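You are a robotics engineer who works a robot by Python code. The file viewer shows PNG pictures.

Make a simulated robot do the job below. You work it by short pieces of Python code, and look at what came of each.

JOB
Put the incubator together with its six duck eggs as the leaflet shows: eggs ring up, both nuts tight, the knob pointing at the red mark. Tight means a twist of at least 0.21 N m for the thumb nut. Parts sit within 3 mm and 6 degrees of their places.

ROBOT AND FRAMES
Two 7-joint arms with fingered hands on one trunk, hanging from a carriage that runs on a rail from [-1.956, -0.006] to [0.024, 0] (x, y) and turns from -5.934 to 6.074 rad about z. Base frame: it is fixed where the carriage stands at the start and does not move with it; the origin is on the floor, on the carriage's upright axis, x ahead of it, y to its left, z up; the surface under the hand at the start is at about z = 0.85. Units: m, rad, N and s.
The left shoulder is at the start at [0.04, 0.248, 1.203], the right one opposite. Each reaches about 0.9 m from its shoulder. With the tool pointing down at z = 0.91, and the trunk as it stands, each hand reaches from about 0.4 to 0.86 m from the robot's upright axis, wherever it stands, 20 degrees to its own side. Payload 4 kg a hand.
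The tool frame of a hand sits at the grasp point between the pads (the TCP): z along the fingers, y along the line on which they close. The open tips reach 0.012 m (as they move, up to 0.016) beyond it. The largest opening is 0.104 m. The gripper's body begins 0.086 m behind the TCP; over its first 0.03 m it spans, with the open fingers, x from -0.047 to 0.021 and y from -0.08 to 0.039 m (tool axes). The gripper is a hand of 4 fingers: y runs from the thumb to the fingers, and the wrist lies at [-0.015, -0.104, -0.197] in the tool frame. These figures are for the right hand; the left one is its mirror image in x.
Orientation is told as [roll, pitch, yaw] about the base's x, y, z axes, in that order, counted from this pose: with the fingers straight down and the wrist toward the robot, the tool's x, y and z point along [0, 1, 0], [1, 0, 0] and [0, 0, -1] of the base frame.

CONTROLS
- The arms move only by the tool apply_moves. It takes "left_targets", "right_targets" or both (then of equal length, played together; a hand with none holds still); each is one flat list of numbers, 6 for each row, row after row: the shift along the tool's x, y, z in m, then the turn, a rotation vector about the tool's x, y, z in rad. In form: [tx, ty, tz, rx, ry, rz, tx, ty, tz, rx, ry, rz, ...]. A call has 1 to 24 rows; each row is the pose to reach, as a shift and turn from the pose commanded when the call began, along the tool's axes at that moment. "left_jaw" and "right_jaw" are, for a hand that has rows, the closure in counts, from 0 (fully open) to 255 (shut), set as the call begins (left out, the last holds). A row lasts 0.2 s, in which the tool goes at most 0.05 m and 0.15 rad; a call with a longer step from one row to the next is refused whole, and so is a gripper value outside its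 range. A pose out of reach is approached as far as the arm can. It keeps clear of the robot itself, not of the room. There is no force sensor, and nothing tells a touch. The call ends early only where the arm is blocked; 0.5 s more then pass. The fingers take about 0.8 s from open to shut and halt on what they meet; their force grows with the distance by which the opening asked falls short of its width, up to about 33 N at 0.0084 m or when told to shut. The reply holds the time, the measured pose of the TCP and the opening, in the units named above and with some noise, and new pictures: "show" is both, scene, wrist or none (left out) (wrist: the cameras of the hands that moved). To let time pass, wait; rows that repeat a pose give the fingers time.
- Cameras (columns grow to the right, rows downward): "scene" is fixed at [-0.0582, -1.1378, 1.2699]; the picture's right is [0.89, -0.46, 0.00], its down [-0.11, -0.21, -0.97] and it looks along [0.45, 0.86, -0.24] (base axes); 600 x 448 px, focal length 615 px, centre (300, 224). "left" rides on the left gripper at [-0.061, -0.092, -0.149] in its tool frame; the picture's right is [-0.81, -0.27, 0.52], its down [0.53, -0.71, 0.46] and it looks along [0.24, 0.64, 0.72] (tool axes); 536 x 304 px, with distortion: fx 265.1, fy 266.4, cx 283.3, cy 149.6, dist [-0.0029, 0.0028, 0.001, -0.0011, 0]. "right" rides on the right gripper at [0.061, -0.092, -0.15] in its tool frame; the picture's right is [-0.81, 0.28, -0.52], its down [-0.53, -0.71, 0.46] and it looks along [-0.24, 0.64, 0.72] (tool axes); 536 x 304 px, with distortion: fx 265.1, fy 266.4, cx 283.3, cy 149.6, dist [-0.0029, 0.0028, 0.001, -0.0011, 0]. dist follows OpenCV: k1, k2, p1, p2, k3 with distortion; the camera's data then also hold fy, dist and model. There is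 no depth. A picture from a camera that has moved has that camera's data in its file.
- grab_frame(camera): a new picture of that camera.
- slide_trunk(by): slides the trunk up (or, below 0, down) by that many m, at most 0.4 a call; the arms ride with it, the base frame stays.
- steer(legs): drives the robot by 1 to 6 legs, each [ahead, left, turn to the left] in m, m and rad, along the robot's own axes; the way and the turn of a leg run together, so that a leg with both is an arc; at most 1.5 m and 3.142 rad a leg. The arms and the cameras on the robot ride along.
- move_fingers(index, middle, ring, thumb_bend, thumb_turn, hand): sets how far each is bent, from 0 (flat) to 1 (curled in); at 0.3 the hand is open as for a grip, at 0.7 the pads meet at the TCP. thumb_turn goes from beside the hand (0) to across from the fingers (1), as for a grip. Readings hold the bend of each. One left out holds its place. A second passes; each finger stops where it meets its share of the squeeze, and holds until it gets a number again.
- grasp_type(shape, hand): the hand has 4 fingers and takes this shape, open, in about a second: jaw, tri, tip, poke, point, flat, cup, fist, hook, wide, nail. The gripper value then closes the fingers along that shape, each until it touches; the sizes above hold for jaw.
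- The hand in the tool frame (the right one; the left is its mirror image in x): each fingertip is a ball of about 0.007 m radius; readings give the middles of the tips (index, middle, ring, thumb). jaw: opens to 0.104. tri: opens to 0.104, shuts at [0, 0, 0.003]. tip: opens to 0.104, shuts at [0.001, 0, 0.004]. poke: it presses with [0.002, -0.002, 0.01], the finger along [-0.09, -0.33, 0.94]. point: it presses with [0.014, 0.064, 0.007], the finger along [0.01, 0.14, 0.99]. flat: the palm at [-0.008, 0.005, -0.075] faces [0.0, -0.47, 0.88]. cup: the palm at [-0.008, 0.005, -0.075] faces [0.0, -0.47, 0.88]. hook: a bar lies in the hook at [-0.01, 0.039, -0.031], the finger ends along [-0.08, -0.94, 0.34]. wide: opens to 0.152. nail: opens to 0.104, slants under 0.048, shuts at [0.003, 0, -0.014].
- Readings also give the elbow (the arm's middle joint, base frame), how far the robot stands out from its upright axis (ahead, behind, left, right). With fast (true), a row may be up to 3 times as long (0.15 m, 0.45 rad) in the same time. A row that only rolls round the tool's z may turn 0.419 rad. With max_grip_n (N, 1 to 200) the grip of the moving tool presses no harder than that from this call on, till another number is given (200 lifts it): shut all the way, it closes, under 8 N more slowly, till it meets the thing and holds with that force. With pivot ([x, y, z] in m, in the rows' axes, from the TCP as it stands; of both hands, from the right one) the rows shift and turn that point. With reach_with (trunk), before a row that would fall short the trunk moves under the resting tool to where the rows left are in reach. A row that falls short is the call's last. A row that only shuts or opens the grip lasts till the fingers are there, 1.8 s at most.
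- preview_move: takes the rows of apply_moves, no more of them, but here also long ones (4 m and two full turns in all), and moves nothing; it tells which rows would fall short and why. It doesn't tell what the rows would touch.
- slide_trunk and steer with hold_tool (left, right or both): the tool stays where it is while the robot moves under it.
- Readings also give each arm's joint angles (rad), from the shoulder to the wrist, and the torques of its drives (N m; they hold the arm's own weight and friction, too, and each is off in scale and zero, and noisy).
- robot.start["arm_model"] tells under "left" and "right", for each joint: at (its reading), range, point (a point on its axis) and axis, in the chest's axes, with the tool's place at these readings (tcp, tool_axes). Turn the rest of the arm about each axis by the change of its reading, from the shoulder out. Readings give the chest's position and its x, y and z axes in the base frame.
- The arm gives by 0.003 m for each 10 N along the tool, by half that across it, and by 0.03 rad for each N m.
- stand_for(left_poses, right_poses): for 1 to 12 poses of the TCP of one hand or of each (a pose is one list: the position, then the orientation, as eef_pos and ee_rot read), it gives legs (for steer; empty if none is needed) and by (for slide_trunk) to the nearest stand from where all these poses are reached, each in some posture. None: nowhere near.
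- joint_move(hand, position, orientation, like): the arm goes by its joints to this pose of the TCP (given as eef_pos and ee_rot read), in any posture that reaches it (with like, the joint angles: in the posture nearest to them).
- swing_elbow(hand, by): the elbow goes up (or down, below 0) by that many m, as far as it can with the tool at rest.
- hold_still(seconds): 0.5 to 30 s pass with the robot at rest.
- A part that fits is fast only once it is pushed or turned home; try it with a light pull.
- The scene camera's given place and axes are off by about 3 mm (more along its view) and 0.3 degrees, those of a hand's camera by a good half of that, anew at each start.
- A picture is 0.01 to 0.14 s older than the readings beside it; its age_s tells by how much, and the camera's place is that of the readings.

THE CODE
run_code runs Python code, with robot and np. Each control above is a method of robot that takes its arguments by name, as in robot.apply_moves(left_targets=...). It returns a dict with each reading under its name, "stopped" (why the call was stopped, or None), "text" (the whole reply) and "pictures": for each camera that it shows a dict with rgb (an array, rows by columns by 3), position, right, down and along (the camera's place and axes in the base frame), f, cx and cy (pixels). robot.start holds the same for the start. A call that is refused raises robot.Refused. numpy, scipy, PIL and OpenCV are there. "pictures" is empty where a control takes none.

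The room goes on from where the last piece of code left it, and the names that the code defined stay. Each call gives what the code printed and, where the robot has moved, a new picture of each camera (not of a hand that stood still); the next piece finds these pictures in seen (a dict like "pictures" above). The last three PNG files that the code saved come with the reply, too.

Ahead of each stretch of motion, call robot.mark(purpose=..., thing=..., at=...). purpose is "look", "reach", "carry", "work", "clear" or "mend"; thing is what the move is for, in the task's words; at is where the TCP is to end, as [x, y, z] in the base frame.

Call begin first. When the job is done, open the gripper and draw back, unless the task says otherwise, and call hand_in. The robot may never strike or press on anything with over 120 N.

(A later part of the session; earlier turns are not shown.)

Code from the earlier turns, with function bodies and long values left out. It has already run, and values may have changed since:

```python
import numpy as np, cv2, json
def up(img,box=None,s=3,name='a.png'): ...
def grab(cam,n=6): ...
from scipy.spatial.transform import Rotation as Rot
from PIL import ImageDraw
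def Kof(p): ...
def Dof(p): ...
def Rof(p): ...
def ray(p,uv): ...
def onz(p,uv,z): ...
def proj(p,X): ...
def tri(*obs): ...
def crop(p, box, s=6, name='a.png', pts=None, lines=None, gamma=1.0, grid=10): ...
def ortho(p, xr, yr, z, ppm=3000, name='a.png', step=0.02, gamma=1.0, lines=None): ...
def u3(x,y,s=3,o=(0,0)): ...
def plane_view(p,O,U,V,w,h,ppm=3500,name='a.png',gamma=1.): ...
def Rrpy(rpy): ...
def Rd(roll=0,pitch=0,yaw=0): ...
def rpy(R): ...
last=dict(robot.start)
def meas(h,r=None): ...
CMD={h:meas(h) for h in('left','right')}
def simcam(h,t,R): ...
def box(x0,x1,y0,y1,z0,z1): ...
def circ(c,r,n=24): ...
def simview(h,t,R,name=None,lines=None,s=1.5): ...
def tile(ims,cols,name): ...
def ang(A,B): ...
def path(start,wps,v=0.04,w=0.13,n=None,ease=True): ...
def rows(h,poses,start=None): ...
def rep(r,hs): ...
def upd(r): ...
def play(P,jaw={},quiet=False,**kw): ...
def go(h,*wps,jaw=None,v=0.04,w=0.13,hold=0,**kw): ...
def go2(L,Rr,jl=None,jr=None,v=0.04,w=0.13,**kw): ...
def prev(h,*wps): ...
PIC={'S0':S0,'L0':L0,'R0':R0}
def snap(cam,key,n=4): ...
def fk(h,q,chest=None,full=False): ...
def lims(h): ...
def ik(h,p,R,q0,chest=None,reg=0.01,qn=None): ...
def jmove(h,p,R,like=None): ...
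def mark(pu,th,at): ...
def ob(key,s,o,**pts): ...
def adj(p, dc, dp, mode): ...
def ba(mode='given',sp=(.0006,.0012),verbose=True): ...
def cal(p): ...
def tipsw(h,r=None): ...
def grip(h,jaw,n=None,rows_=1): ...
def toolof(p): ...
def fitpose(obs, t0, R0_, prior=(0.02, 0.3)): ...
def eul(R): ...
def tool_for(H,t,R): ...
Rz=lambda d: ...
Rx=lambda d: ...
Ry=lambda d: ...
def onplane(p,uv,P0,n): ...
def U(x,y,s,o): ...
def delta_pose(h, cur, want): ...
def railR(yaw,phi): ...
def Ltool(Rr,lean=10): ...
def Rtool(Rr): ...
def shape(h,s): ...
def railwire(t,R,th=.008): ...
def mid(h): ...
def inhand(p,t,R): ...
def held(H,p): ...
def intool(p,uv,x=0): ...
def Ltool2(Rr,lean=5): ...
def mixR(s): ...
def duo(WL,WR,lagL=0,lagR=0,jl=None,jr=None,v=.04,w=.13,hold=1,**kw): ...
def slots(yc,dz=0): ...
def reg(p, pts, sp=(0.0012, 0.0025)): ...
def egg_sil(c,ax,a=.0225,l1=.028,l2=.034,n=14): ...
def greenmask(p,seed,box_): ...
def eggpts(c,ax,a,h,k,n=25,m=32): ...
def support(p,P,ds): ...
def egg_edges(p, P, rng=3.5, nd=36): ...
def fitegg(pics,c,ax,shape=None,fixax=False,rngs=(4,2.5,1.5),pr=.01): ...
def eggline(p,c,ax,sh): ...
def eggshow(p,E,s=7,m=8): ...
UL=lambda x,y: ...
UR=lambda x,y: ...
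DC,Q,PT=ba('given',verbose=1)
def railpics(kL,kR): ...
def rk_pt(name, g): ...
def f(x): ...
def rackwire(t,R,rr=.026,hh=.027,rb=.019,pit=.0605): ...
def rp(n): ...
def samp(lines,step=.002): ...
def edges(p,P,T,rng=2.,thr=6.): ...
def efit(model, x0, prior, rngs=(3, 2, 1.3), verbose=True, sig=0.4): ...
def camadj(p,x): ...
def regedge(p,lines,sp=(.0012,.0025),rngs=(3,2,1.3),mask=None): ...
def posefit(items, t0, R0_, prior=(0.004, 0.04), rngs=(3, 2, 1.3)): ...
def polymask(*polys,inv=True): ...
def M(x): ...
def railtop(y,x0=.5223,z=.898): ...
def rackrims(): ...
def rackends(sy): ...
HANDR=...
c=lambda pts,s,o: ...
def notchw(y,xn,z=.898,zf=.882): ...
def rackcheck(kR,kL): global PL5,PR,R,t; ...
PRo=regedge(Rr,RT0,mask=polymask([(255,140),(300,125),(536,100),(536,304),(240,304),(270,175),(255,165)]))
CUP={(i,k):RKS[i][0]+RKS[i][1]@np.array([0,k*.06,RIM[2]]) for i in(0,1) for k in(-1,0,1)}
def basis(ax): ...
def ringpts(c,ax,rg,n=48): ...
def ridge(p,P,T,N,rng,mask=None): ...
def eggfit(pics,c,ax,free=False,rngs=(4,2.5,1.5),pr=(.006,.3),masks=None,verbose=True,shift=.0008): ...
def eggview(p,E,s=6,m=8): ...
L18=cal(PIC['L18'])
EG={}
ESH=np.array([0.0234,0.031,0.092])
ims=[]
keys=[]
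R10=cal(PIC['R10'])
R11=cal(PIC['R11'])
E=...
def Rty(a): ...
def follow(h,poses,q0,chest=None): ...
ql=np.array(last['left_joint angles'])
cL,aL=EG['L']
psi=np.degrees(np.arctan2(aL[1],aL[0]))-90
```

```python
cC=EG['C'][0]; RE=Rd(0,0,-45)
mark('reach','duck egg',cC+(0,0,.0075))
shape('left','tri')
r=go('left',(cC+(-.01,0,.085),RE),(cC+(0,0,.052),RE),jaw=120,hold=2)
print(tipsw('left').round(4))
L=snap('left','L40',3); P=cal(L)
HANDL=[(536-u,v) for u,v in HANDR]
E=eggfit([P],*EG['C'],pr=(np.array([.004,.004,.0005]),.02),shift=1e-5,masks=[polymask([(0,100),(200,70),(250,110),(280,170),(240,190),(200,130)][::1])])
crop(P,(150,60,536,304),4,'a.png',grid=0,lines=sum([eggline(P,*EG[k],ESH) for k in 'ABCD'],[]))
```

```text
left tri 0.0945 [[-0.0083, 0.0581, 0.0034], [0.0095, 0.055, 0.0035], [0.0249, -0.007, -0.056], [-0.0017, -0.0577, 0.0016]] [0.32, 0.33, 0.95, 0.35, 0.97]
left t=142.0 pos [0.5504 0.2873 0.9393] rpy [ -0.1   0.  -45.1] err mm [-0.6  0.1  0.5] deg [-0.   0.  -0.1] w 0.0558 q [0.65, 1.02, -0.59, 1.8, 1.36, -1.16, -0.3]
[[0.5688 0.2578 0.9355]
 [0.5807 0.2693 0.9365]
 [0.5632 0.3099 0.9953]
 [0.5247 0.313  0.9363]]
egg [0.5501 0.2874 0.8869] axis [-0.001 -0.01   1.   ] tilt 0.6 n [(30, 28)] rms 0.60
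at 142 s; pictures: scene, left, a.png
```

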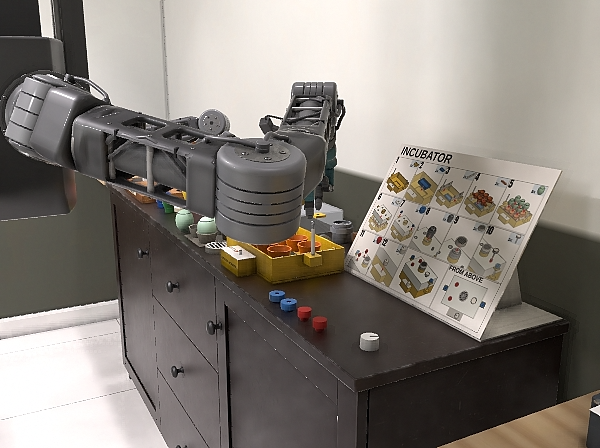

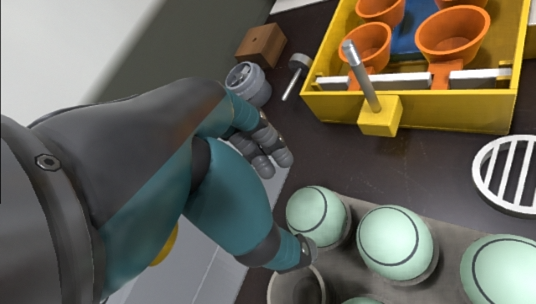

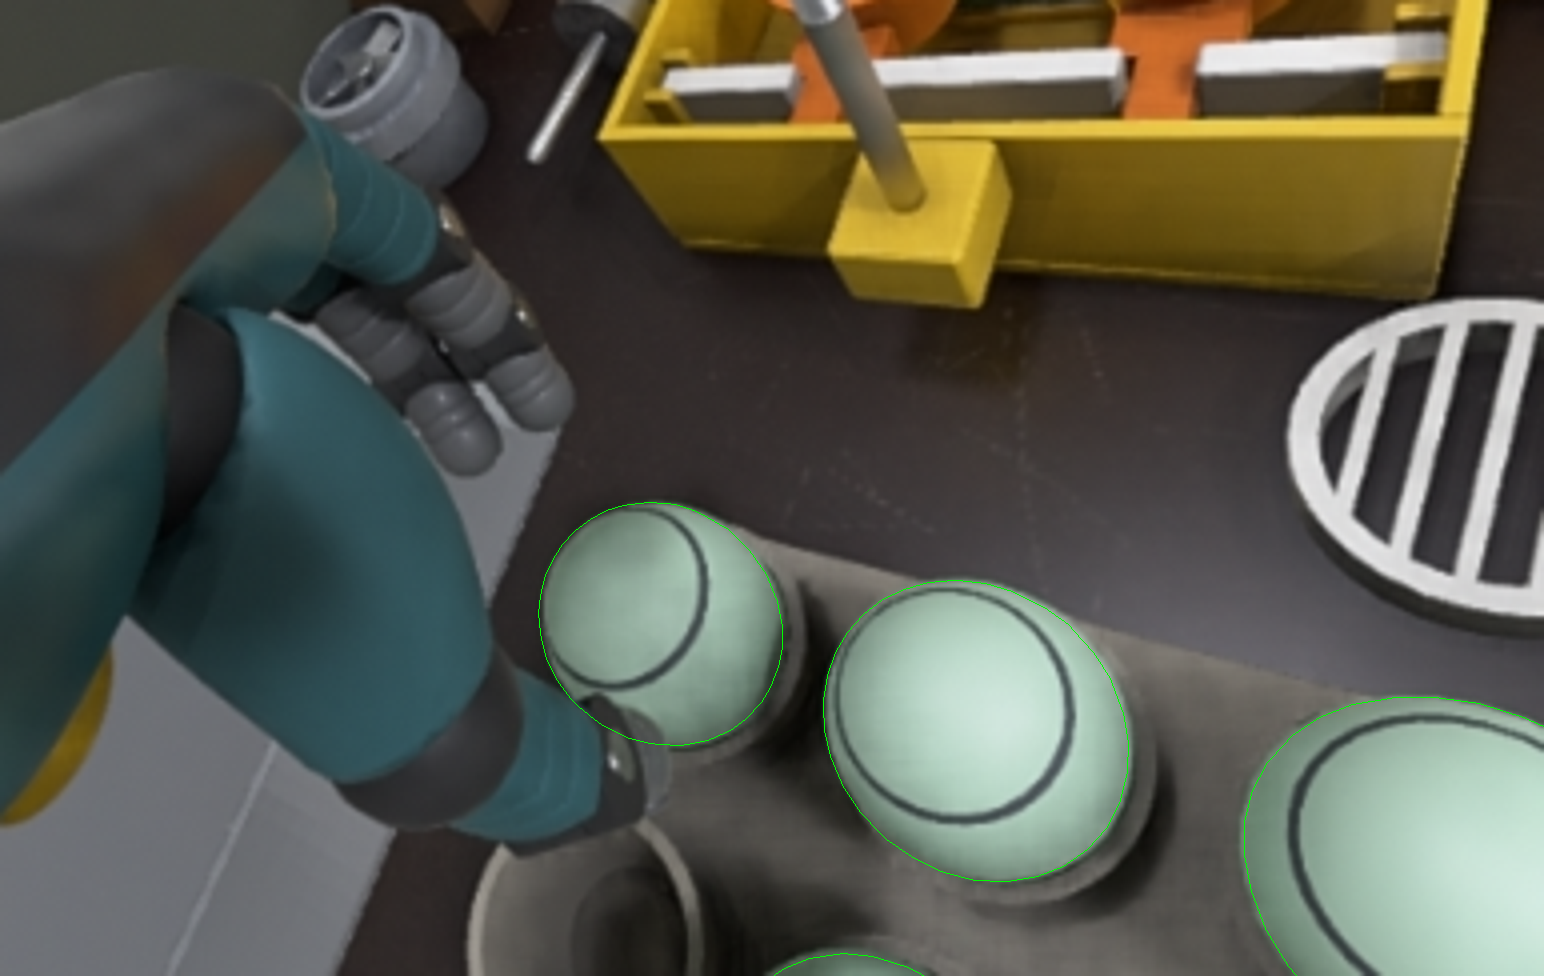

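```python
HANDL=[(0,120),(200,75),(230,80),(262,105),(298,160),(290,172),(278,182),(275,222),(305,232),(320,250),(312,270),(275,276),(240,268),(185,215),(110,304),(0,304)]
def eggheld(key,He,extra=[],verbose=True):
    L=snap('left',key,3); P=cal(L); c0,A0=held(He,L)
    c1,a1=eggfit([P]+[e[0] for e in extra],c0,A0[:,2],pr=(.003,.15),shift=1e-5 if not extra else .0008,masks=[polymask(HANDL)]+[e[1] for e in extra],verbose=verbose)
    return P,(c1,a1)
def axR(a):
    a=np.array(a,float)/np.linalg.norm(a); v=np.cross([0,0,1],a); s=np.linalg.norm(v)
    return np.eye(3) if s<1e-9 else Rot.from_rotvec(v/s*np.arctan2(s,a[2])).as_matrix()
r=go('left',(cC+(-.0003,0,.03),RE),(cC+(-.0003,0,.0075),RE),v=.018,hold=1)
grip('left',255,6)
L=snap('left','L41',2); He=inhand(L,cC,np.eye(3))
P,E=eggheld('L41',He); He=inhand(P,E[0],axR(E[1])); print(He[0])
im1=eggview(P,E)
if .036<last['left_width']<.049:
    mark('carry','duck egg',CUP[(1,1)]+(0,0,.014))
    r=go('left',(cC+(0,0,.02),RE),(cC+(0,0,.06),RE),v=.02,hold=1)
P,E=eggheld('L42',He); He=inhand(P,E[0],axR(E[1])); print(He[0],last['left_fingertips'])
tile([im1,eggview(P,E)],2,'a.png')
```

```text
left t=143.2 pos [0.5499 0.2866 0.8935] rpy [ -0.1   0.  -45.1] err mm [-0.8 -0.6 -0.8] deg [-0.   0.  -0.1] w 0.0552 q [0.58, 1.0, -0.62, 1.76, 1.32, -1.08, -0.33]
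left t=144.3 pos [0.5497 0.287  0.8936] rpy [ -0.1   0.  -45.1] err mm [-1.  -0.2 -0.7] deg [-0.   0.  -0.1] w 0.0419 q [0.58, 1.0, -0.62, 1.76, 1.32, -1.08, -0.33]
tips [[-0.0092, 0.0291, 0.004], [0.0089, 0.0281, 0.0043], [0.0248, -0.0068, -0.0582], [0.0, -0.0296, 0.0031]] [0.54, 0.54, 0.97, 0.53, 1.0]
egg [0.551  0.2867 0.8874] axis [0.002 0.013 1.   ] tilt 0.8 n [(13, 16)] rms 0.55  
[0.0004 0.0025 0.0063]
left t=145.5 pos [0.5514 0.2879 0.9465] rpy [ -0.1   0.  -45.1] err mm [ 0.4  0.7 -0.3] deg [-0.   0.  -0.1] w 0.0403 q [0.66, 1.02, -0.58, 1.8, 1.36, -1.18, -0.29]
egg [0.5509 0.2897 0.9408] axis [ 0.021 -0.009  1.   ] tilt 1.3 n [(14, 16)] rms 0.39  
[-0.      0.001   0.0058] [[-0.0089, 0.0262, 0.0044], [0.0085, 0.0272, 0.0041], [0.0256, -0.0041, -0.0653], [0.0, -0.0296, 0.0031]]
at 146 s; pictures: scene, left, a.png
```

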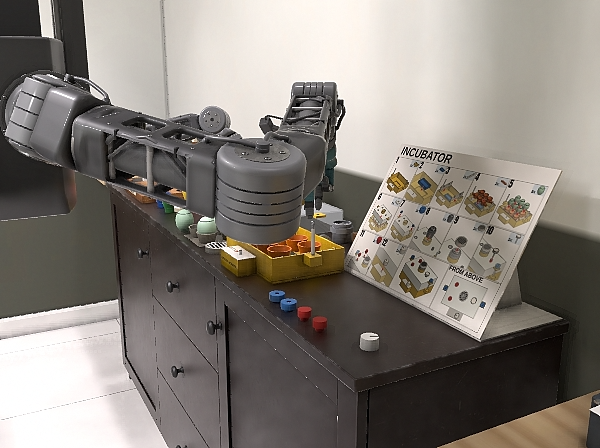

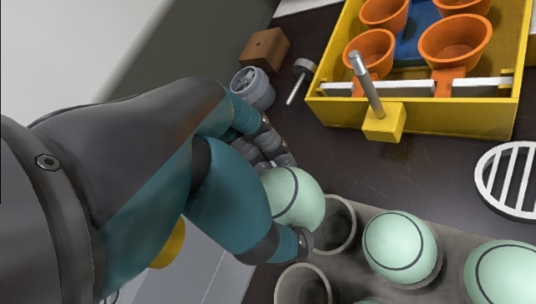

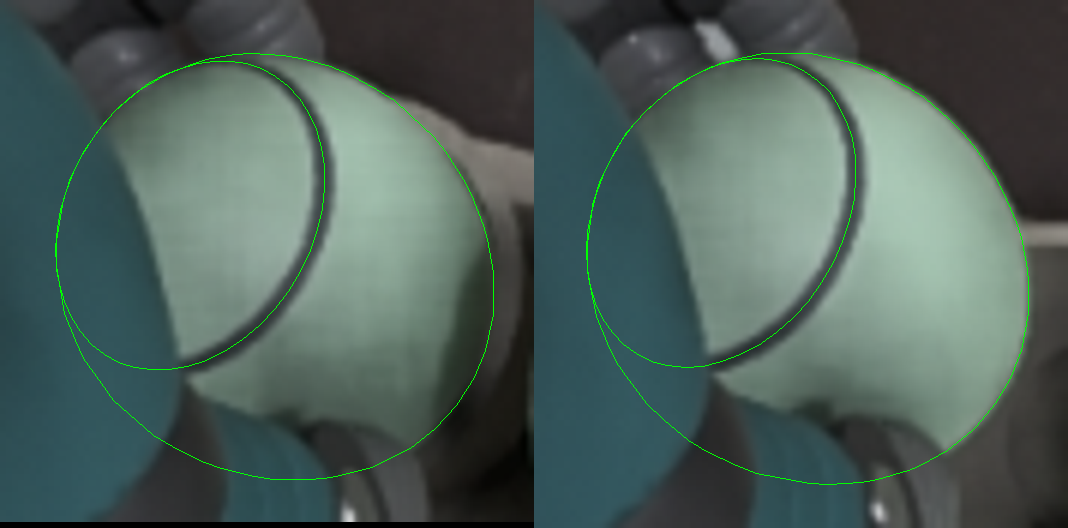

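```python
def eggtool(He,cen,yaw=-45):
    R0_=Rd(0,0,yaw); a=R0_@He[1][:,2]; RT=axR(a).T@R0_
    return np.array(cen)-RT@He[0],RT
def eggR(key):
    Rr=snap('right',key,3); P=dict(PRo); P['rgb']=Rr['rgb']; return P
tp,RT=eggtool(He,CUP[(1,1)]+(0,0,.0085)); print(tp,np.degrees(rpy(RT)))
r=go('left',((0.565,0.25,1.002),RT),((0.572,0.165,1.005),RT),(tp+(0,0,.055),RT),(tp+(0,0,.022),RT),v=.035,quiet=True)
r=go('left',(tp,RT),v=.011,hold=2)
PR=eggR('R51')
P,E=eggheld('L43',He,extra=[(PR,None)]); print('cup',CUP[(1,1)])
tile([eggview(P,E),eggview(PR,E,10,14)],2,'a.png')
crop(PR,(150,0,300,150),8,'b.png',grid=0)
```

```text
[0.5576 0.1138 0.9187] [  0.4161  -0.9738 -45.0035]
left t=148.8 pos [0.5568 0.1139 0.9192] rpy [  0.2  -1.1 -45. ] err mm [-0.8  0.1  0.5] deg [-0.2  0.1 -0. ] w 0.0404 q [0.79, 0.69, -0.83, 1.83, 1.0, -1.19, 0.05]
egg [0.5574 0.1134 0.9121] axis [-0.022  0.026  0.999] tilt 2.0 n [(11, 16), (3, 25)] rms 0.49  
cup [0.5584 0.113  0.9045]
at 149 s; pictures: scene, left, a.png, b.png
```

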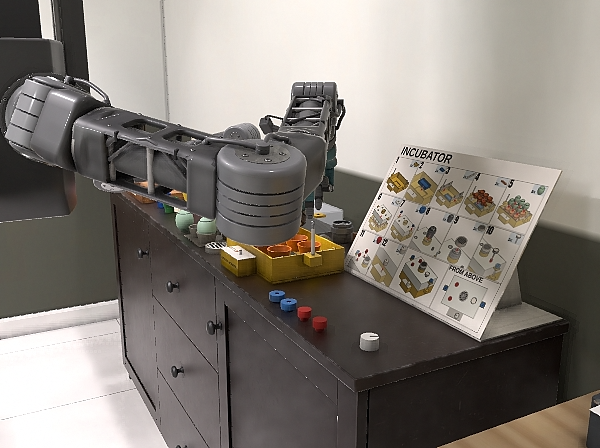

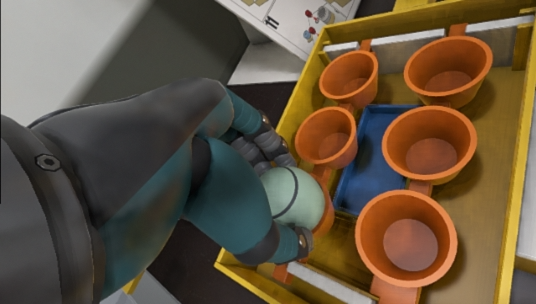

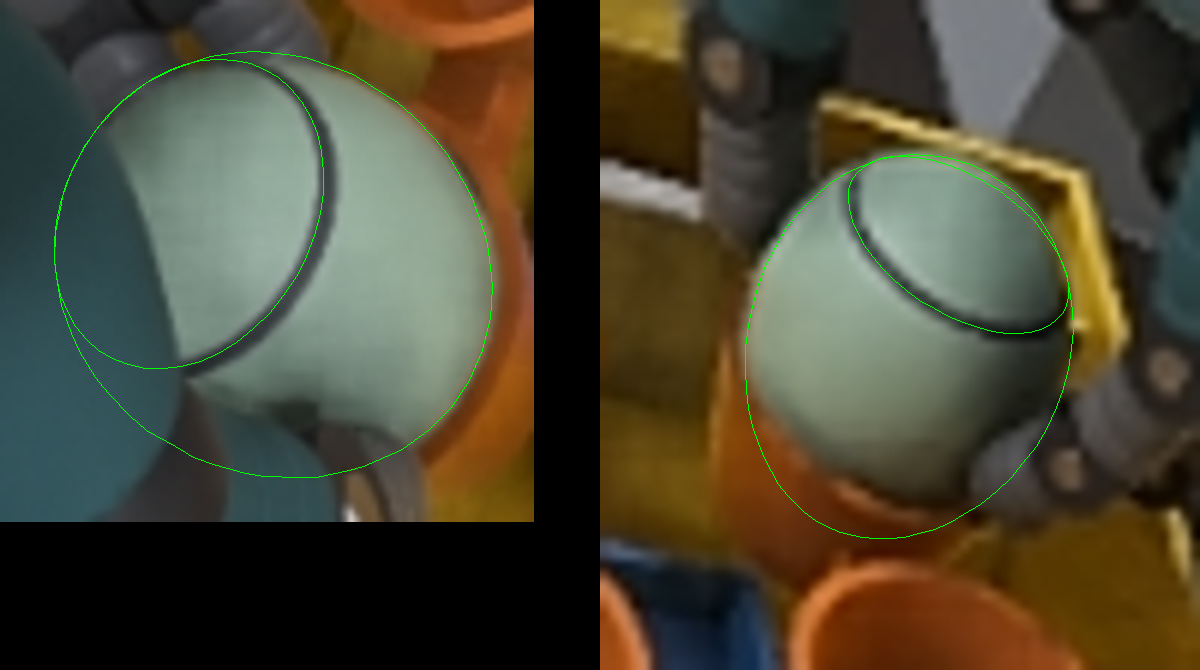

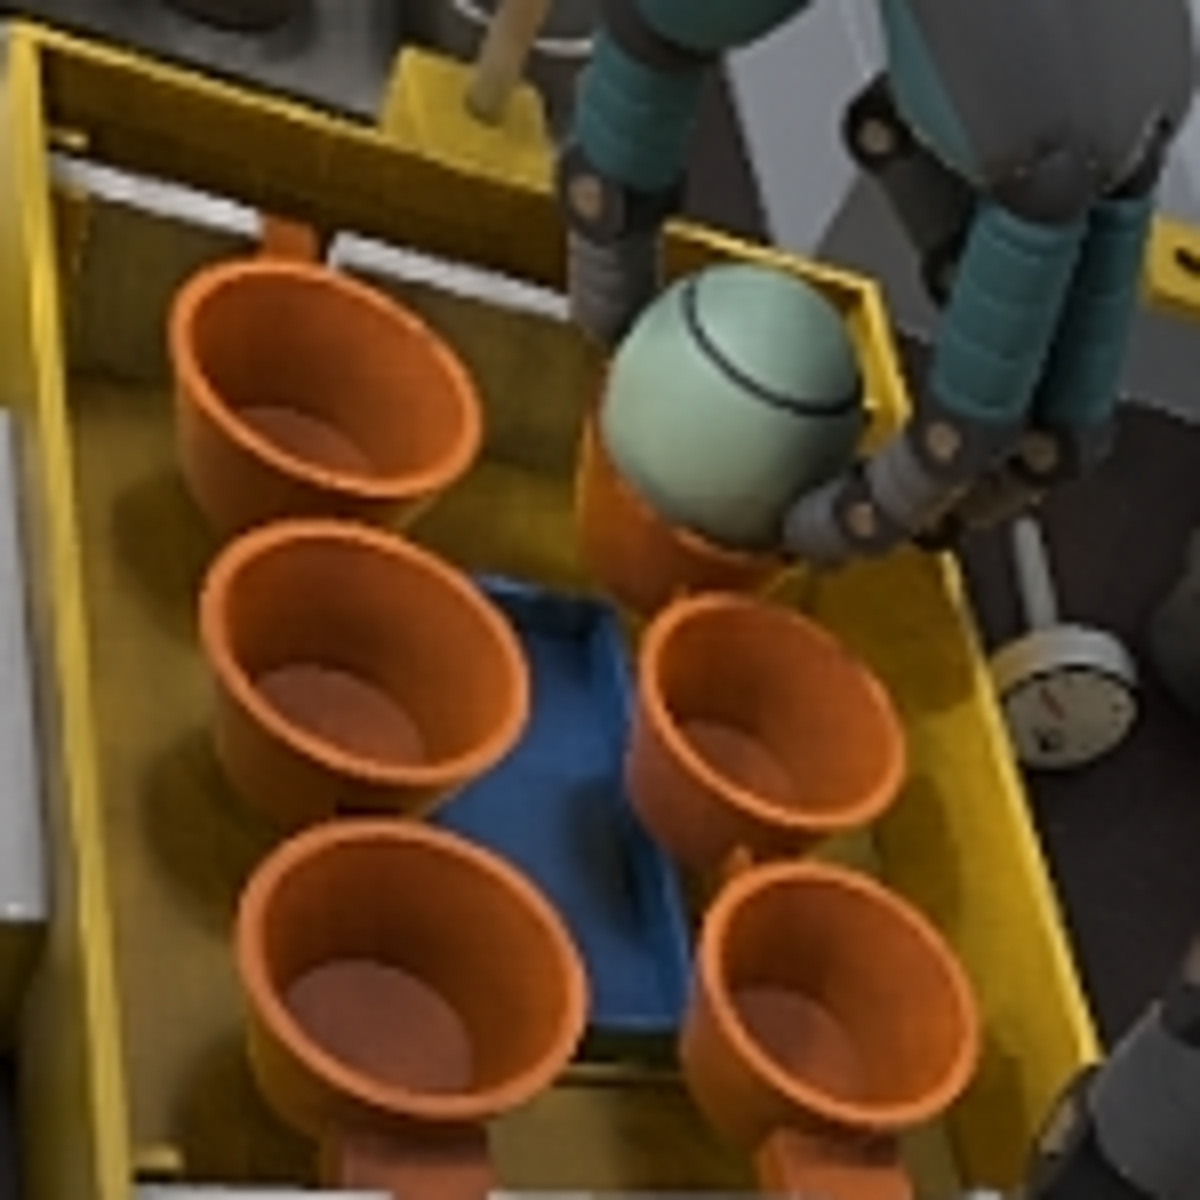

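```python
def release_to(nxt,via,open_=120):
    p0,RT=CMD['left']
    mark('clear','duck egg',p0+np.array([0,0,.06]))
    P=[(p0,RT),(p0+np.array([0,0,.002]),RT),(p0+np.array([0,0,.015]),RT),(p0+np.array([0,0,.045]),RT)]
    play({'left':P},{'left':open_},quiet=True)
cB=EG['B'][0]
p0,RT=CMD['left']
mark('clear','duck egg',p0+np.array([0,0,.06]))
P=[(p0,RT),(p0+np.array([0,0,.002]),RT),(p0+np.array([0,0,.015]),RT),(p0+np.array([0,0,.045]),RT),(p0+np.array([0,0.005,.075]),RT)]
play({'left':P},{'left':120},quiet=True)
mark('reach','duck egg',cB+(0,0,.0075))
r=go('left',((0.53,0.19,1.005),RE),((0.495,0.275,0.985),RE),(cB+(0,0,.052),RE),hold=2)
PR=eggR('R52'); L=snap('left','L44',3); P=cal(L)
E1=eggfit([PR,P],CUP[(1,1)]+(0,0,.006),(0,0,1))
E=eggfit([P],*EG['B'],pr=(np.array([.004,.004,.0005]),.02),shift=1e-5,masks=[polymask(HANDL)])
tile([eggview(PR,E1,10,14),eggview(P,E1,10,14),eggview(P,E)],3,'a.png')
```

```text
left t=152.8 pos [0.488  0.2874 0.9404] rpy [ -0.1  -0.1 -45.1] err mm [-0.9  0.2  2.2] deg [-0.1  0.  -0.1] w 0.0554 q [0.5, 1.23, -0.54, 2.03, 1.42, -1.05, -0.2]
egg [0.5565 0.1133 0.9125] axis [0.002 0.01  1.   ] tilt 0.6 n [(5, 25), (15, 23)] rms 0.40  
egg [0.4878 0.2857 0.8865] axis [ 0.005 -0.001  1.   ] tilt 0.3 n [(24, 25)] rms 0.57
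at 153 s; pictures: scene, left
```

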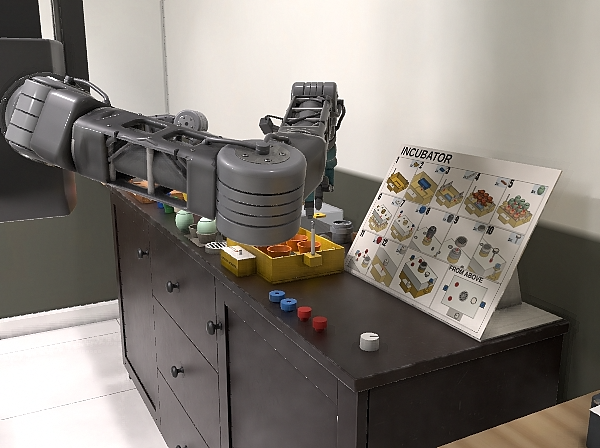

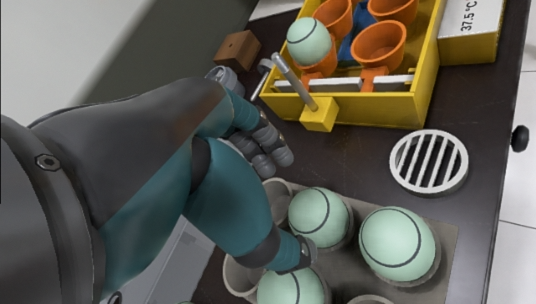

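```python
nL=[45]
def kL(): nL[0]+=1; return 'L%d'%nL[0]
nR=[52]
def kR(): nR[0]+=1; return 'R%d'%nR[0]
def egg_take(c0,cup,via,zg=.0075,Rg=None):
    global He
    Rg=RE if Rg is None else Rg
    go('left',(c0+(0,0,.03),Rg),(c0+(0,0,zg),Rg),v=.018,hold=1)
    grip('left',255,6)
    L=snap('left',kL(),1); He=inhand(L,c0,np.eye(3))
    assert .036<last['left_width']<.049
    mark('carry','duck egg',CUP[cup]+(0,0,.015))
    go('left',(c0+(0,0,.02),Rg),(c0+(0,0,.055),Rg),v=.022,quiet=True)
    P,E=eggheld(kL(),He); He=inhand(P,E[0],axR(E[1])); print('in hand',He[0],last['left_fingertips'])
    im=eggview(P,E)
    assert np.degrees(np.arccos(E[1][2]))<3.5 and np.linalg.norm(He[0][:2])<.004
    tp=CUP[cup]+(0,0,.0085+zg-.001)
    go('left',*[(v_,RE) for v_ in via],(tp+(0,0,.06),RE),(tp+(0,0,.025),RE),v=.038,quiet=True)
    go('left',(tp,RE),v=.012,hold=2)
    PR=eggR(kR()); P,E=eggheld(kL(),He,extra=[(PR,None)]); print('cup',CUP[cup])
    tile([im,eggview(P,E),eggview(PR,E,10,14)],3,'a.png')
egg_take((cB+E[0])/2*np.array([1,1,0])+(0,0,.8868),(1,0),[(0.487,0.26,1.015),(0.50,0.19,1.025),(0.535,0.10,1.012)])
```

```text
left t=154.1 pos [0.4892 0.2877 0.8958] rpy [ -0.1   0.  -45.1] err mm [0.8 1.3 1.5] deg [-0.   0.  -0.1] w 0.0554 q [0.43, 1.21, -0.58, 2.0, 1.36, -0.96, -0.23]
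left t=155.2 pos [0.4892 0.2877 0.896 ] rpy [ -0.1  -0.1 -45.1] err mm [0.8 1.3 1.7] deg [-0.1  0.  -0.1] w 0.0403 q [0.43, 1.21, -0.58, 2.0, 1.36, -0.96, -0.23]
tips [[-0.0093, 0.0273, 0.0041], [0.0072, 0.0269, 0.004], [0.0248, -0.0066, -0.058], [0.0004, -0.0296, 0.0024]] [0.54, 0.55, 0.97, 0.54, 1.0]
egg [0.4886 0.2867 0.9343] axis [-0.002  0.014  1.   ] tilt 0.8 n [(15, 18)] rms 0.19  
in hand [-0.0008  0.0009  0.0072] [[-0.0093, 0.0273, 0.0041], [0.0072, 0.0269, 0.004], [0.025, -0.0045, -0.0642], [0.0004, -0.0296, 0.0024]]
left t=160.3 pos [0.5593 0.0538 0.9206] rpy [ -0.1  -0.1 -45.1] err mm [0.8 0.8 1.2] deg [-0.1  0.  -0.1] w 0.0398 q [0.85, 0.54, -0.91, 1.77, 0.91, -1.24, 0.15]
egg [0.5584 0.0549 0.9117] axis [-0.042  0.003  0.999] tilt 2.4 n [(11, 18), (9, 25)] rms 0.50  
cup [0.5585 0.053  0.9044]
at 160 s; pictures: scene, left, a.png
```

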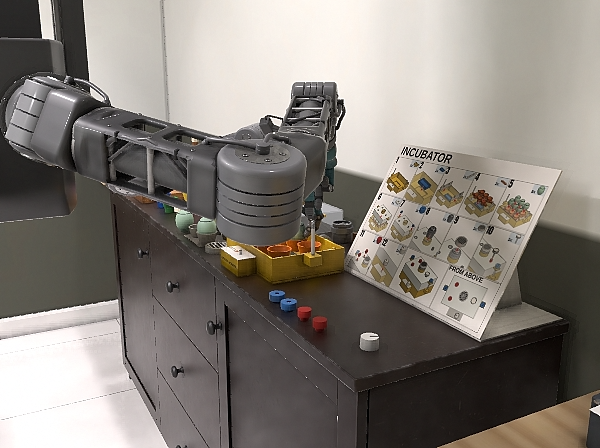

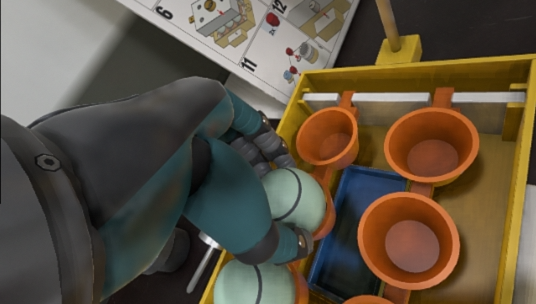

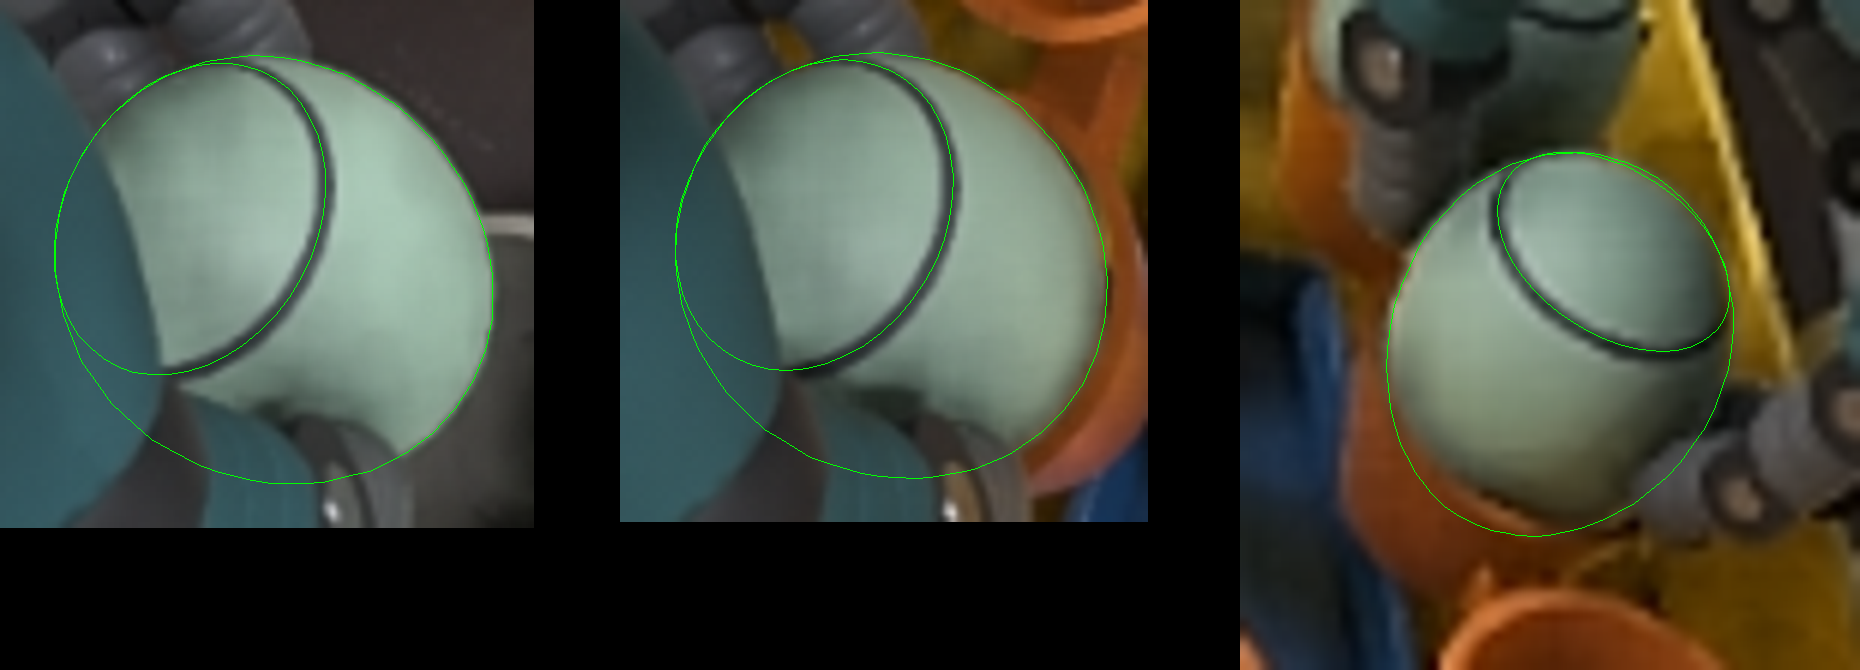

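```python
def egg_leave():
    p0,RT=CMD['left']
    mark('clear','duck egg',p0+np.array([0,0,.06]))
    P=[(p0,RT),(p0+np.array([0,0,.002]),RT),(p0+np.array([0,0,.015]),RT),(p0+np.array([0,0,.045]),RT),(p0+np.array([-.003,0.008,.072]),RT)]
    play({'left':P},{'left':120},quiet=True)
def egg_over(k,via,Rg=None,check=[]):
    Rg=RE if Rg is None else Rg; c0=EG[k][0]
    mark('reach','duck egg',c0+(0,0,.0075))
    go('left',*[(v_,Rg) for v_ in via],(c0+(0,0,.052),Rg),hold=2)
    PR=eggR(kR()); L=snap('left',kL(),3); P=cal(L); ims=[]
    for cu in check:
        E1=eggfit([PR],CUP[cu]+(0,0,.0078),(0,0,1),pr=(np.array([.002,.002,.001]),.2)); ims.append(eggview(PR,E1,10,14))
    E=eggfit([P],*EG[k],pr=(np.array([.004,.004,.0005]),.05),shift=1e-5,masks=[polymask(HANDL)])
    tile(ims+[eggview(P,E)],4,'a.png'); return E
egg_leave()
E=egg_over('D',[(0.53,0.15,1.005),(0.505,0.24,1.003),(0.49,0.335,0.98)],check=[(1,0)])
```

```text
left t=164.9 pos [0.4873 0.3494 0.9391] rpy [ -0.1  -0.1 -45.1] err mm [-0.5 -0.1 -0.1] deg [-0.1  0.  -0.1] w 0.0549 q [0.38, 1.36, -0.45, 1.95, 1.6, -0.98, -0.4]
egg [0.5586 0.0541 0.9125] axis [-0.009 -0.016  1.   ] tilt 1.1 n [(9, 25)] rms 0.41  
egg [0.4894 0.3494 0.8868] axis [-0.004 -0.007  1.   ] tilt 0.4 n [(28, 22)] rms 0.58
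at 165 s; pictures: scene, left
```

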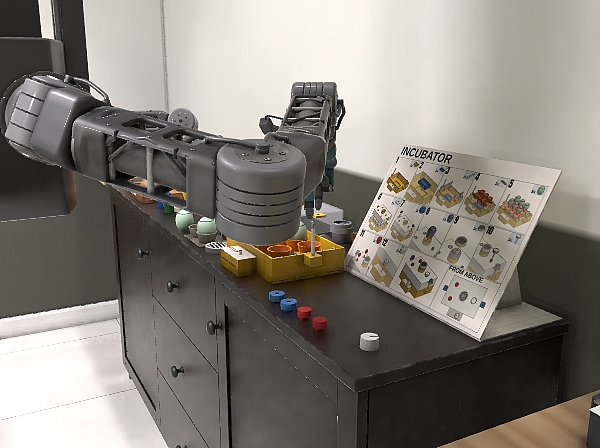

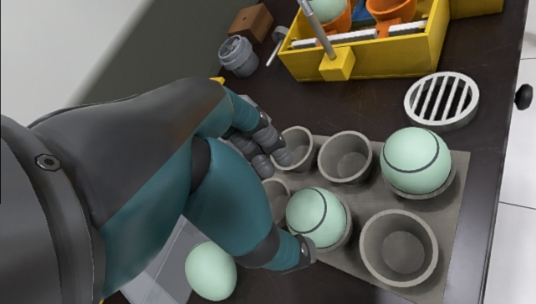

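```python
LD=cal(PIC['L%d'%nL[0]])
EL2=eggfit([LD],*EG['L'],pr=(np.array([.006,.006,.0005]),np.array([.1,.1,.2])),shift=1e-5,masks=[polymask(HANDL)])
EL3=eggfit([LD,Q['L1'],R10,R11],*EG['L'],shift=.001,masks=[polymask(HANDL),None,None,None])
eggview(LD,EG['L'],10).save('b.png')
egg_take(np.array([.4888,.3495,.8868]),(1,-1),[(0.488,0.30,1.012),(0.50,0.19,1.025),(0.54,0.05,1.005)])
```

```text
egg [0.59   0.4322 0.8723] axis [ 0.932 -0.33   0.146] tilt 81.6 n [(24, 0)] rms 0.55  
egg [0.5901 0.4309 0.8715] axis [ 0.934 -0.348  0.086] tilt 85.1 n [(24, 0), (36, 0), (31, 20), (32, 20)] rms 0.60  
left t=166.2 pos [0.4875 0.3498 0.8943] rpy [ -0.1  -0.1 -45.1] err mm [-1.3  0.3  0. ] deg [-0.1  0.  -0.1] w 0.0549 q [0.35, 1.32, -0.52, 1.91, 1.56, -0.9, -0.44]
left t=167.3 pos [0.4873 0.3501 0.8944] rpy [ -0.1   0.  -45.1] err mm [-1.5  0.6  0.1] deg [-0.   0.  -0.1] w 0.0396 q [0.35, 1.32, -0.52, 1.91, 1.56, -0.9, -0.44]
tips [[-0.0083, 0.0269, 0.0041], [0.0075, 0.0267, 0.0041], [0.0252, -0.0068, -0.0589], [-0.0002, -0.0286, 0.0034]] [0.54, 0.55, 0.97, 0.54, 1.0]
egg [0.4879 0.35   0.9343] axis [-0.02   0.005  1.   ] tilt 1.2 n [(13, 19)] rms 0.27  
in hand [-0.0012  0.0011  0.0074] [[-0.0083, 0.0269, 0.0041], [0.0085, 0.0253, 0.0036], [0.0251, -0.0046, -0.0653], [-0.0002, -0.0286, 0.0034]]
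left t=172.9 pos [ 0.5582 -0.0057  0.9187] rpy [ -0.1  -0.1 -45.1] err mm [-0.4  1.3 -0.6] deg [-0.1  0.  -0.1] w 0.0403 q [0.91, 0.41, -0.99, 1.7, 0.84, -1.24, 0.23]
egg [ 0.5566 -0.0079  0.9129] axis [-0.035  0.01   0.999] tilt 2.1 n [(11, 19), (14, 26)] rms 0.59  
cup [ 0.5586 -0.007   0.9043]
at 173 s; pictures: scene, left, b.png, a.png
```

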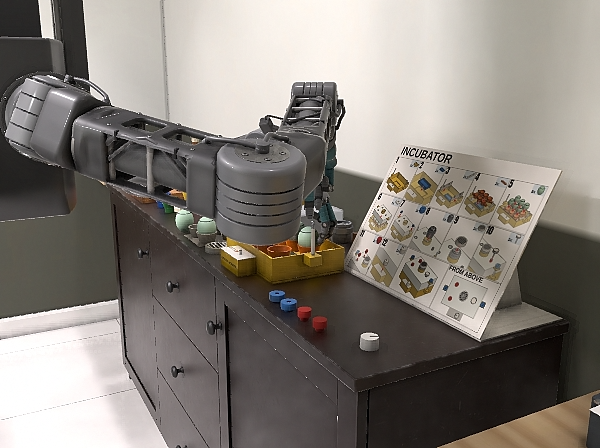

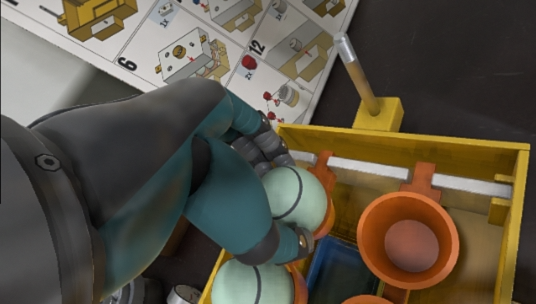

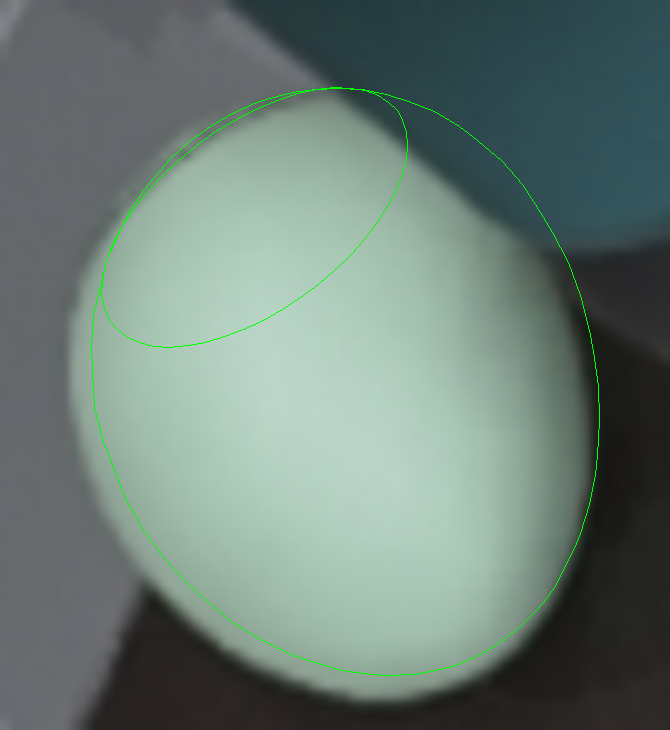

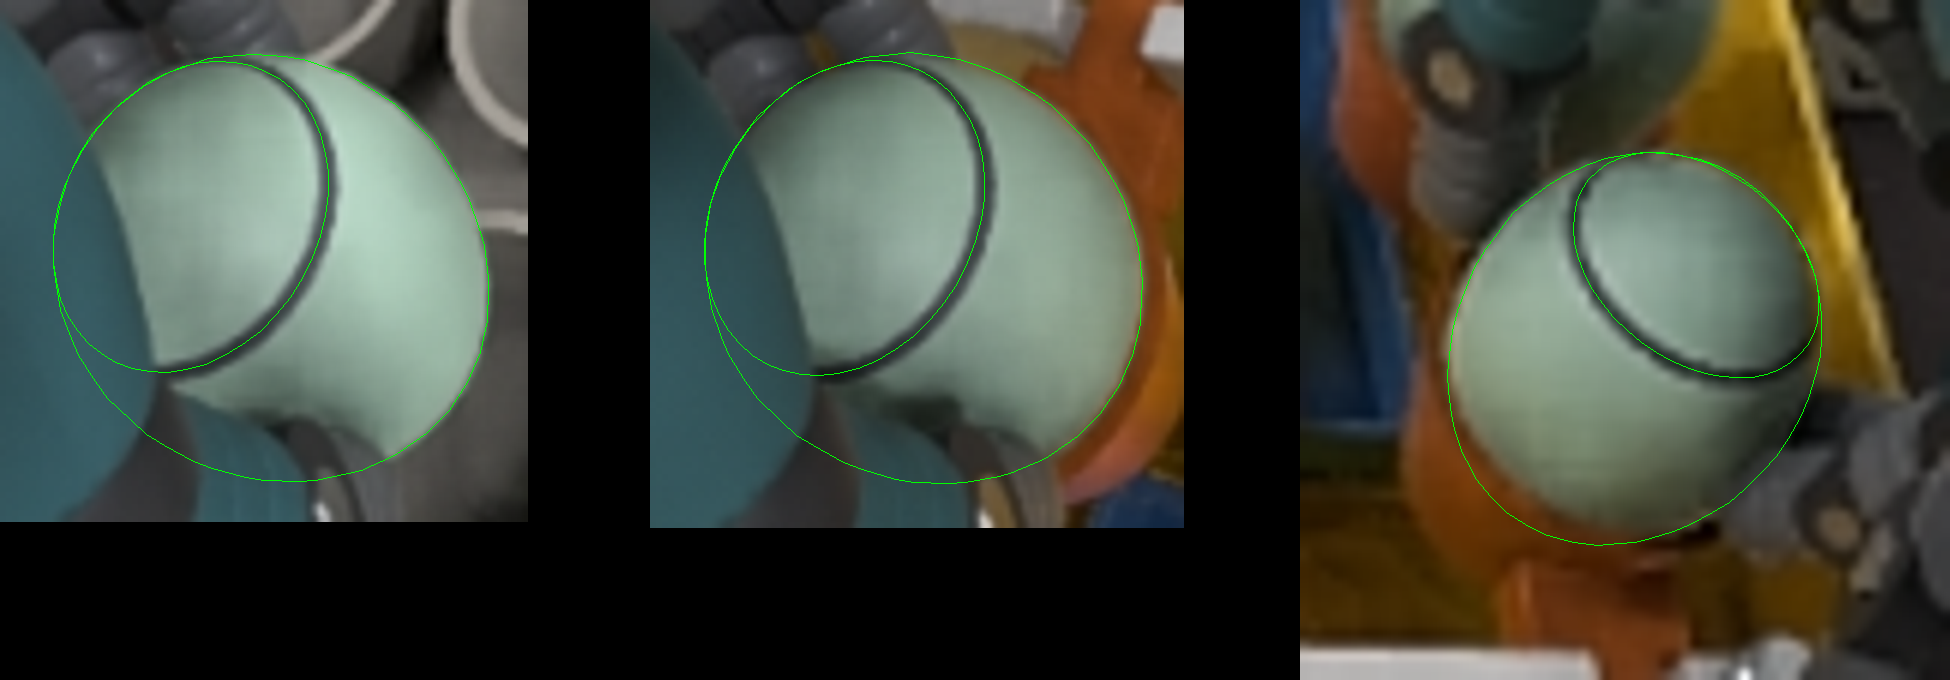

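```python
egg_leave()
PR=eggR(kR()); E1=eggfit([PR],CUP[(1,-1)]+(0,0,.0078),(0,0,1),pr=(np.array([.002,.002,.001]),.2))
cL=np.array([0.590,0.4315,0.8725]); aL=np.array([0.933,-0.345,0.09]); aL/=np.linalg.norm(aL); EG['L']=(cL,aL)
psi=np.degrees(np.arctan2(aL[1],aL[0]))-90
Rp=Rd(0,0,psi)@Rty(-1); gp=cL+aL*.005-Rp[:,2]*.0035; print(gp)
beta=np.degrees(np.arccos(-Rp[:,2]@aL)); print(beta)
for ps in(-78,-65):
    Rq=Rd(0,0,ps)@Rty(beta-2); tp=CUP[(0,1)]+(0,0,.02)
    r=prev('left',((0.55,0.2,1.01),Rd(0,0,-65)),(gp+(0,0,.06),Rp),(gp,Rp),(gp+(-.01,0,.08),Rp),((0.50,0.25,1.04),Rd(0,0,ps)@Rty(40)),(tp+(0,0,.06),Rq),(tp,Rq))
    P=path(CMD['left'],[((0.55,0.2,1.01),Rd(0,0,-65)),(gp+(0,0,.06),Rp),(gp,Rp),(gp+(-.01,0,.08),Rp),((0.50,0.25,1.04),Rd(0,0,ps)@Rty(40)),(tp+(0,0,.06),Rq),(tp,Rq)],v=.05,w=.2)
    for (p_,R_),(q,e,a) in list(zip(P,follow('left',P,last['left_joint angles'])))[::2]:
        T,Qq,pts,ax=fk('left',q,full=True); print(p_.round(3),round(e,4),q.round(2),'el',pts[3].round(2),'wr',pts[5].round(2))
```

```text
egg [ 0.559  -0.0054  0.9126] axis [-0.05  -0.073  0.996] tilt 5.1 n [(18, 25)] rms 0.69  
[0.5947 0.4298 0.8765]
83.83020488811333
every row is in reach
left fingertips at the last pose, as now bent (base frame): [[0.495, 0.078, 0.916], [0.497, 0.079, 0.932], [0.434, 0.108, 0.957], [0.481, 0.148, 0.924]]
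[0.555 0.025 0.994] 0.0 [ 0.99  0.47 -0.89  1.78  0.98 -1.37  0.18] el [0.3  0.37 1.05] wr [0.5  0.11 1.19]
[0.552 0.12  1.003] 0.0 [ 0.93  0.68 -0.76  1.8   1.24 -1.37 -0.16] el [0.27 0.43 1.06] wr [0.51 0.22 1.2 ]
[0.553 0.215 1.005] 0.0 [ 0.89  0.82 -0.64  1.7   1.49 -1.44 -0.55] el [0.24 0.47 1.07] wr [0.53 0.32 1.2 ]
[0.57  0.304 0.977] 0.0 [ 0.92  0.81 -0.62  1.37  1.64 -1.63 -1.11] el [0.24 0.47 1.08] wr [0.58 0.41 1.17]
[0.588 0.394 0.948] 0.0 [ 1.11  0.72 -0.7   0.87  1.6  -1.88 -1.7 ] el [0.28 0.45 1.11] wr [0.63 0.49 1.14]
[0.595 0.43  0.879] 0.0 [ 1.27  0.52 -0.84  0.26  1.45 -1.86 -2.19] el [0.33 0.39 1.13] wr [0.65 0.52 1.08]
[0.58  0.419 0.961] 0.0 [ 1.13  0.76 -0.72  0.86  1.6  -1.93 -1.82] el [0.28 0.46 1.12] wr [0.62 0.51 1.16]
[0.544 0.343 0.997] 0.0 [ 0.73  1.06 -0.5   1.67  1.72 -1.44 -1.39] el [0.17 0.52 1.09] wr [0.5  0.44 1.19]
[0.508 0.267 1.032] 0.0 [ 0.46  1.27 -0.36  2.2   1.43 -0.96 -0.91] el [0.11 0.56 1.12] wr [0.39 0.35 1.2 ]
[0.494 0.193 1.017] 0.0 [ 0.22  1.08 -0.39  2.46  0.61 -0.85 -0.6 ] el [0.1  0.53 1.05] wr [0.32 0.26 1.14]
[0.486 0.12  0.988] 0.0 [-0.01  0.71 -0.58  2.43 -0.22 -0.7  -0.67] el [0.06 0.45 0.95] wr [0.28 0.18 1.04]
[0.485 0.111 0.924] 0.0 [-0.16  0.59 -0.57  2.28 -0.46 -0.48 -0.64] el [0.02 0.42 0.92] wr [0.27 0.17 0.97]
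every row is in reach
left fingertips at the last pose, as now bent (base frame): [[0.502, 0.081, 0.916], [0.504, 0.082, 0.932], [0.436, 0.097, 0.957], [0.473, 0.146, 0.924]]
[0.555 0.026 0.994] 0.0 [ 0.99  0.47 -0.89  1.78  0.98 -1.37  0.17] el [0.3  0.37 1.05] wr [0.5  0.11 1.19]
[0.552 0.124 1.003] 0.0 [ 0.93  0.68 -0.75  1.8   1.25 -1.37 -0.17] el [0.27 0.44 1.06] wr [0.51 0.22 1.2 ]
[0.554 0.222 1.003] 0.0 [ 0.88  0.82 -0.63  1.68  1.51 -1.45 -0.6 ] el [0.24 0.47 1.07] wr [0.53 0.32 1.2 ]
[0.572 0.315 0.973] 0.0 [ 0.94  0.81 -0.62  1.32  1.65 -1.66 -1.18] el [0.25 0.47 1.08] wr [0.58 0.42 1.17]
[0.59  0.408 0.943] 0.0 [ 1.15  0.69 -0.73  0.75  1.57 -1.91 -1.81] el [0.29 0.44 1.12] wr [0.64 0.5  1.14]
[0.593 0.43  0.892] 0.0 [ 1.22  0.58 -0.81  0.42  1.48 -1.89 -2.11] el [0.31 0.41 1.13] wr [0.65 0.52 1.09]
[0.574 0.406 0.967] 0.0 [ 1.04  0.83 -0.66  1.07  1.65 -1.84 -1.69] el [0.25 0.48 1.11] wr [0.6  0.5  1.17]
[0.542 0.339 0.999] 0.0 [ 0.69  1.11 -0.48  1.76  1.65 -1.35 -1.23] el [0.16 0.53 1.1 ] wr [0.48 0.43 1.2 ]
[0.51  0.271 1.03 ] 0.0 [ 0.49  1.24 -0.39  2.25  1.2  -1.03 -0.62] el [0.12 0.55 1.11] wr [0.38 0.33 1.2 ]
[0.494 0.198 1.019] 0.0 [ 0.37  1.01 -0.56  2.49  0.35 -1.11 -0.33] el [0.13 0.51 1.04] wr [0.31 0.23 1.14]
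[0.486 0.122 0.989] 0.0 [ 0.25  0.73 -0.89  2.41 -0.51 -1.07 -0.34] el [0.12 0.45 0.96] wr [0.27 0.14 1.04]
[0.485 0.111 0.924] 0.0 [ 0.16  0.69 -0.97  2.25 -0.8  -0.94 -0.18] el [0.1  0.44 0.94] wr [0.27 0.12 0.97]
at 175 s; pictures: scene, left
```

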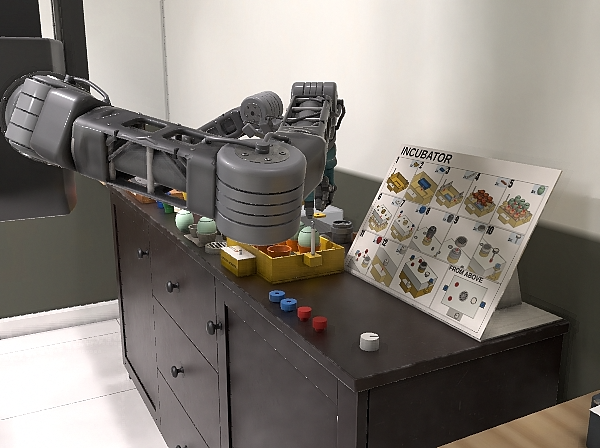

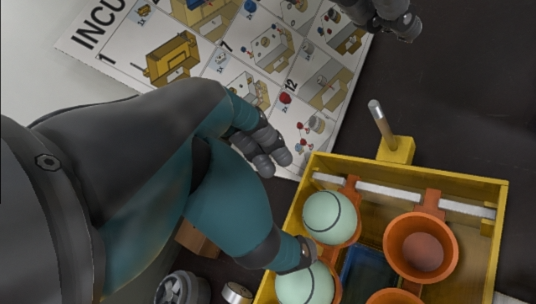

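```python
L=snap('left',kL(),4); P=regedge(L,railtop(-.048,.5216),mask=polymask(HANDL))
PR=eggR(kR())
ims=[]
for cu in[(1,-1),(1,0)]:
    E1=eggfit([PR,P],CUP[cu]+(0,0,.0078),(0,0,1),rngs=(3,2,1.2),masks=[None,polymask(HANDL)]); ims+=[eggview(PR,E1,10,14),eggview(P,E1,8,8)]
tile(ims,2,'a.png')
```

```text
n [(162, 162, 0.24)]
sd [0.0006 0.0006 0.0007 0.002  0.0022 0.0019]
reg [-0.9 -0.3 -1.1  0.2 -0.8 -0.4]
egg [ 0.5568 -0.0075  0.9136] axis [0.005 0.001 1.   ] tilt 0.3 n [(10, 26), (20, 29)] rms 0.33  
egg [0.5591 0.054  0.9118] axis [-0.009  0.008  1.   ] tilt 0.7 n [(7, 26), (9, 11)] rms 0.42
at 175 s; pictures: a.png
```

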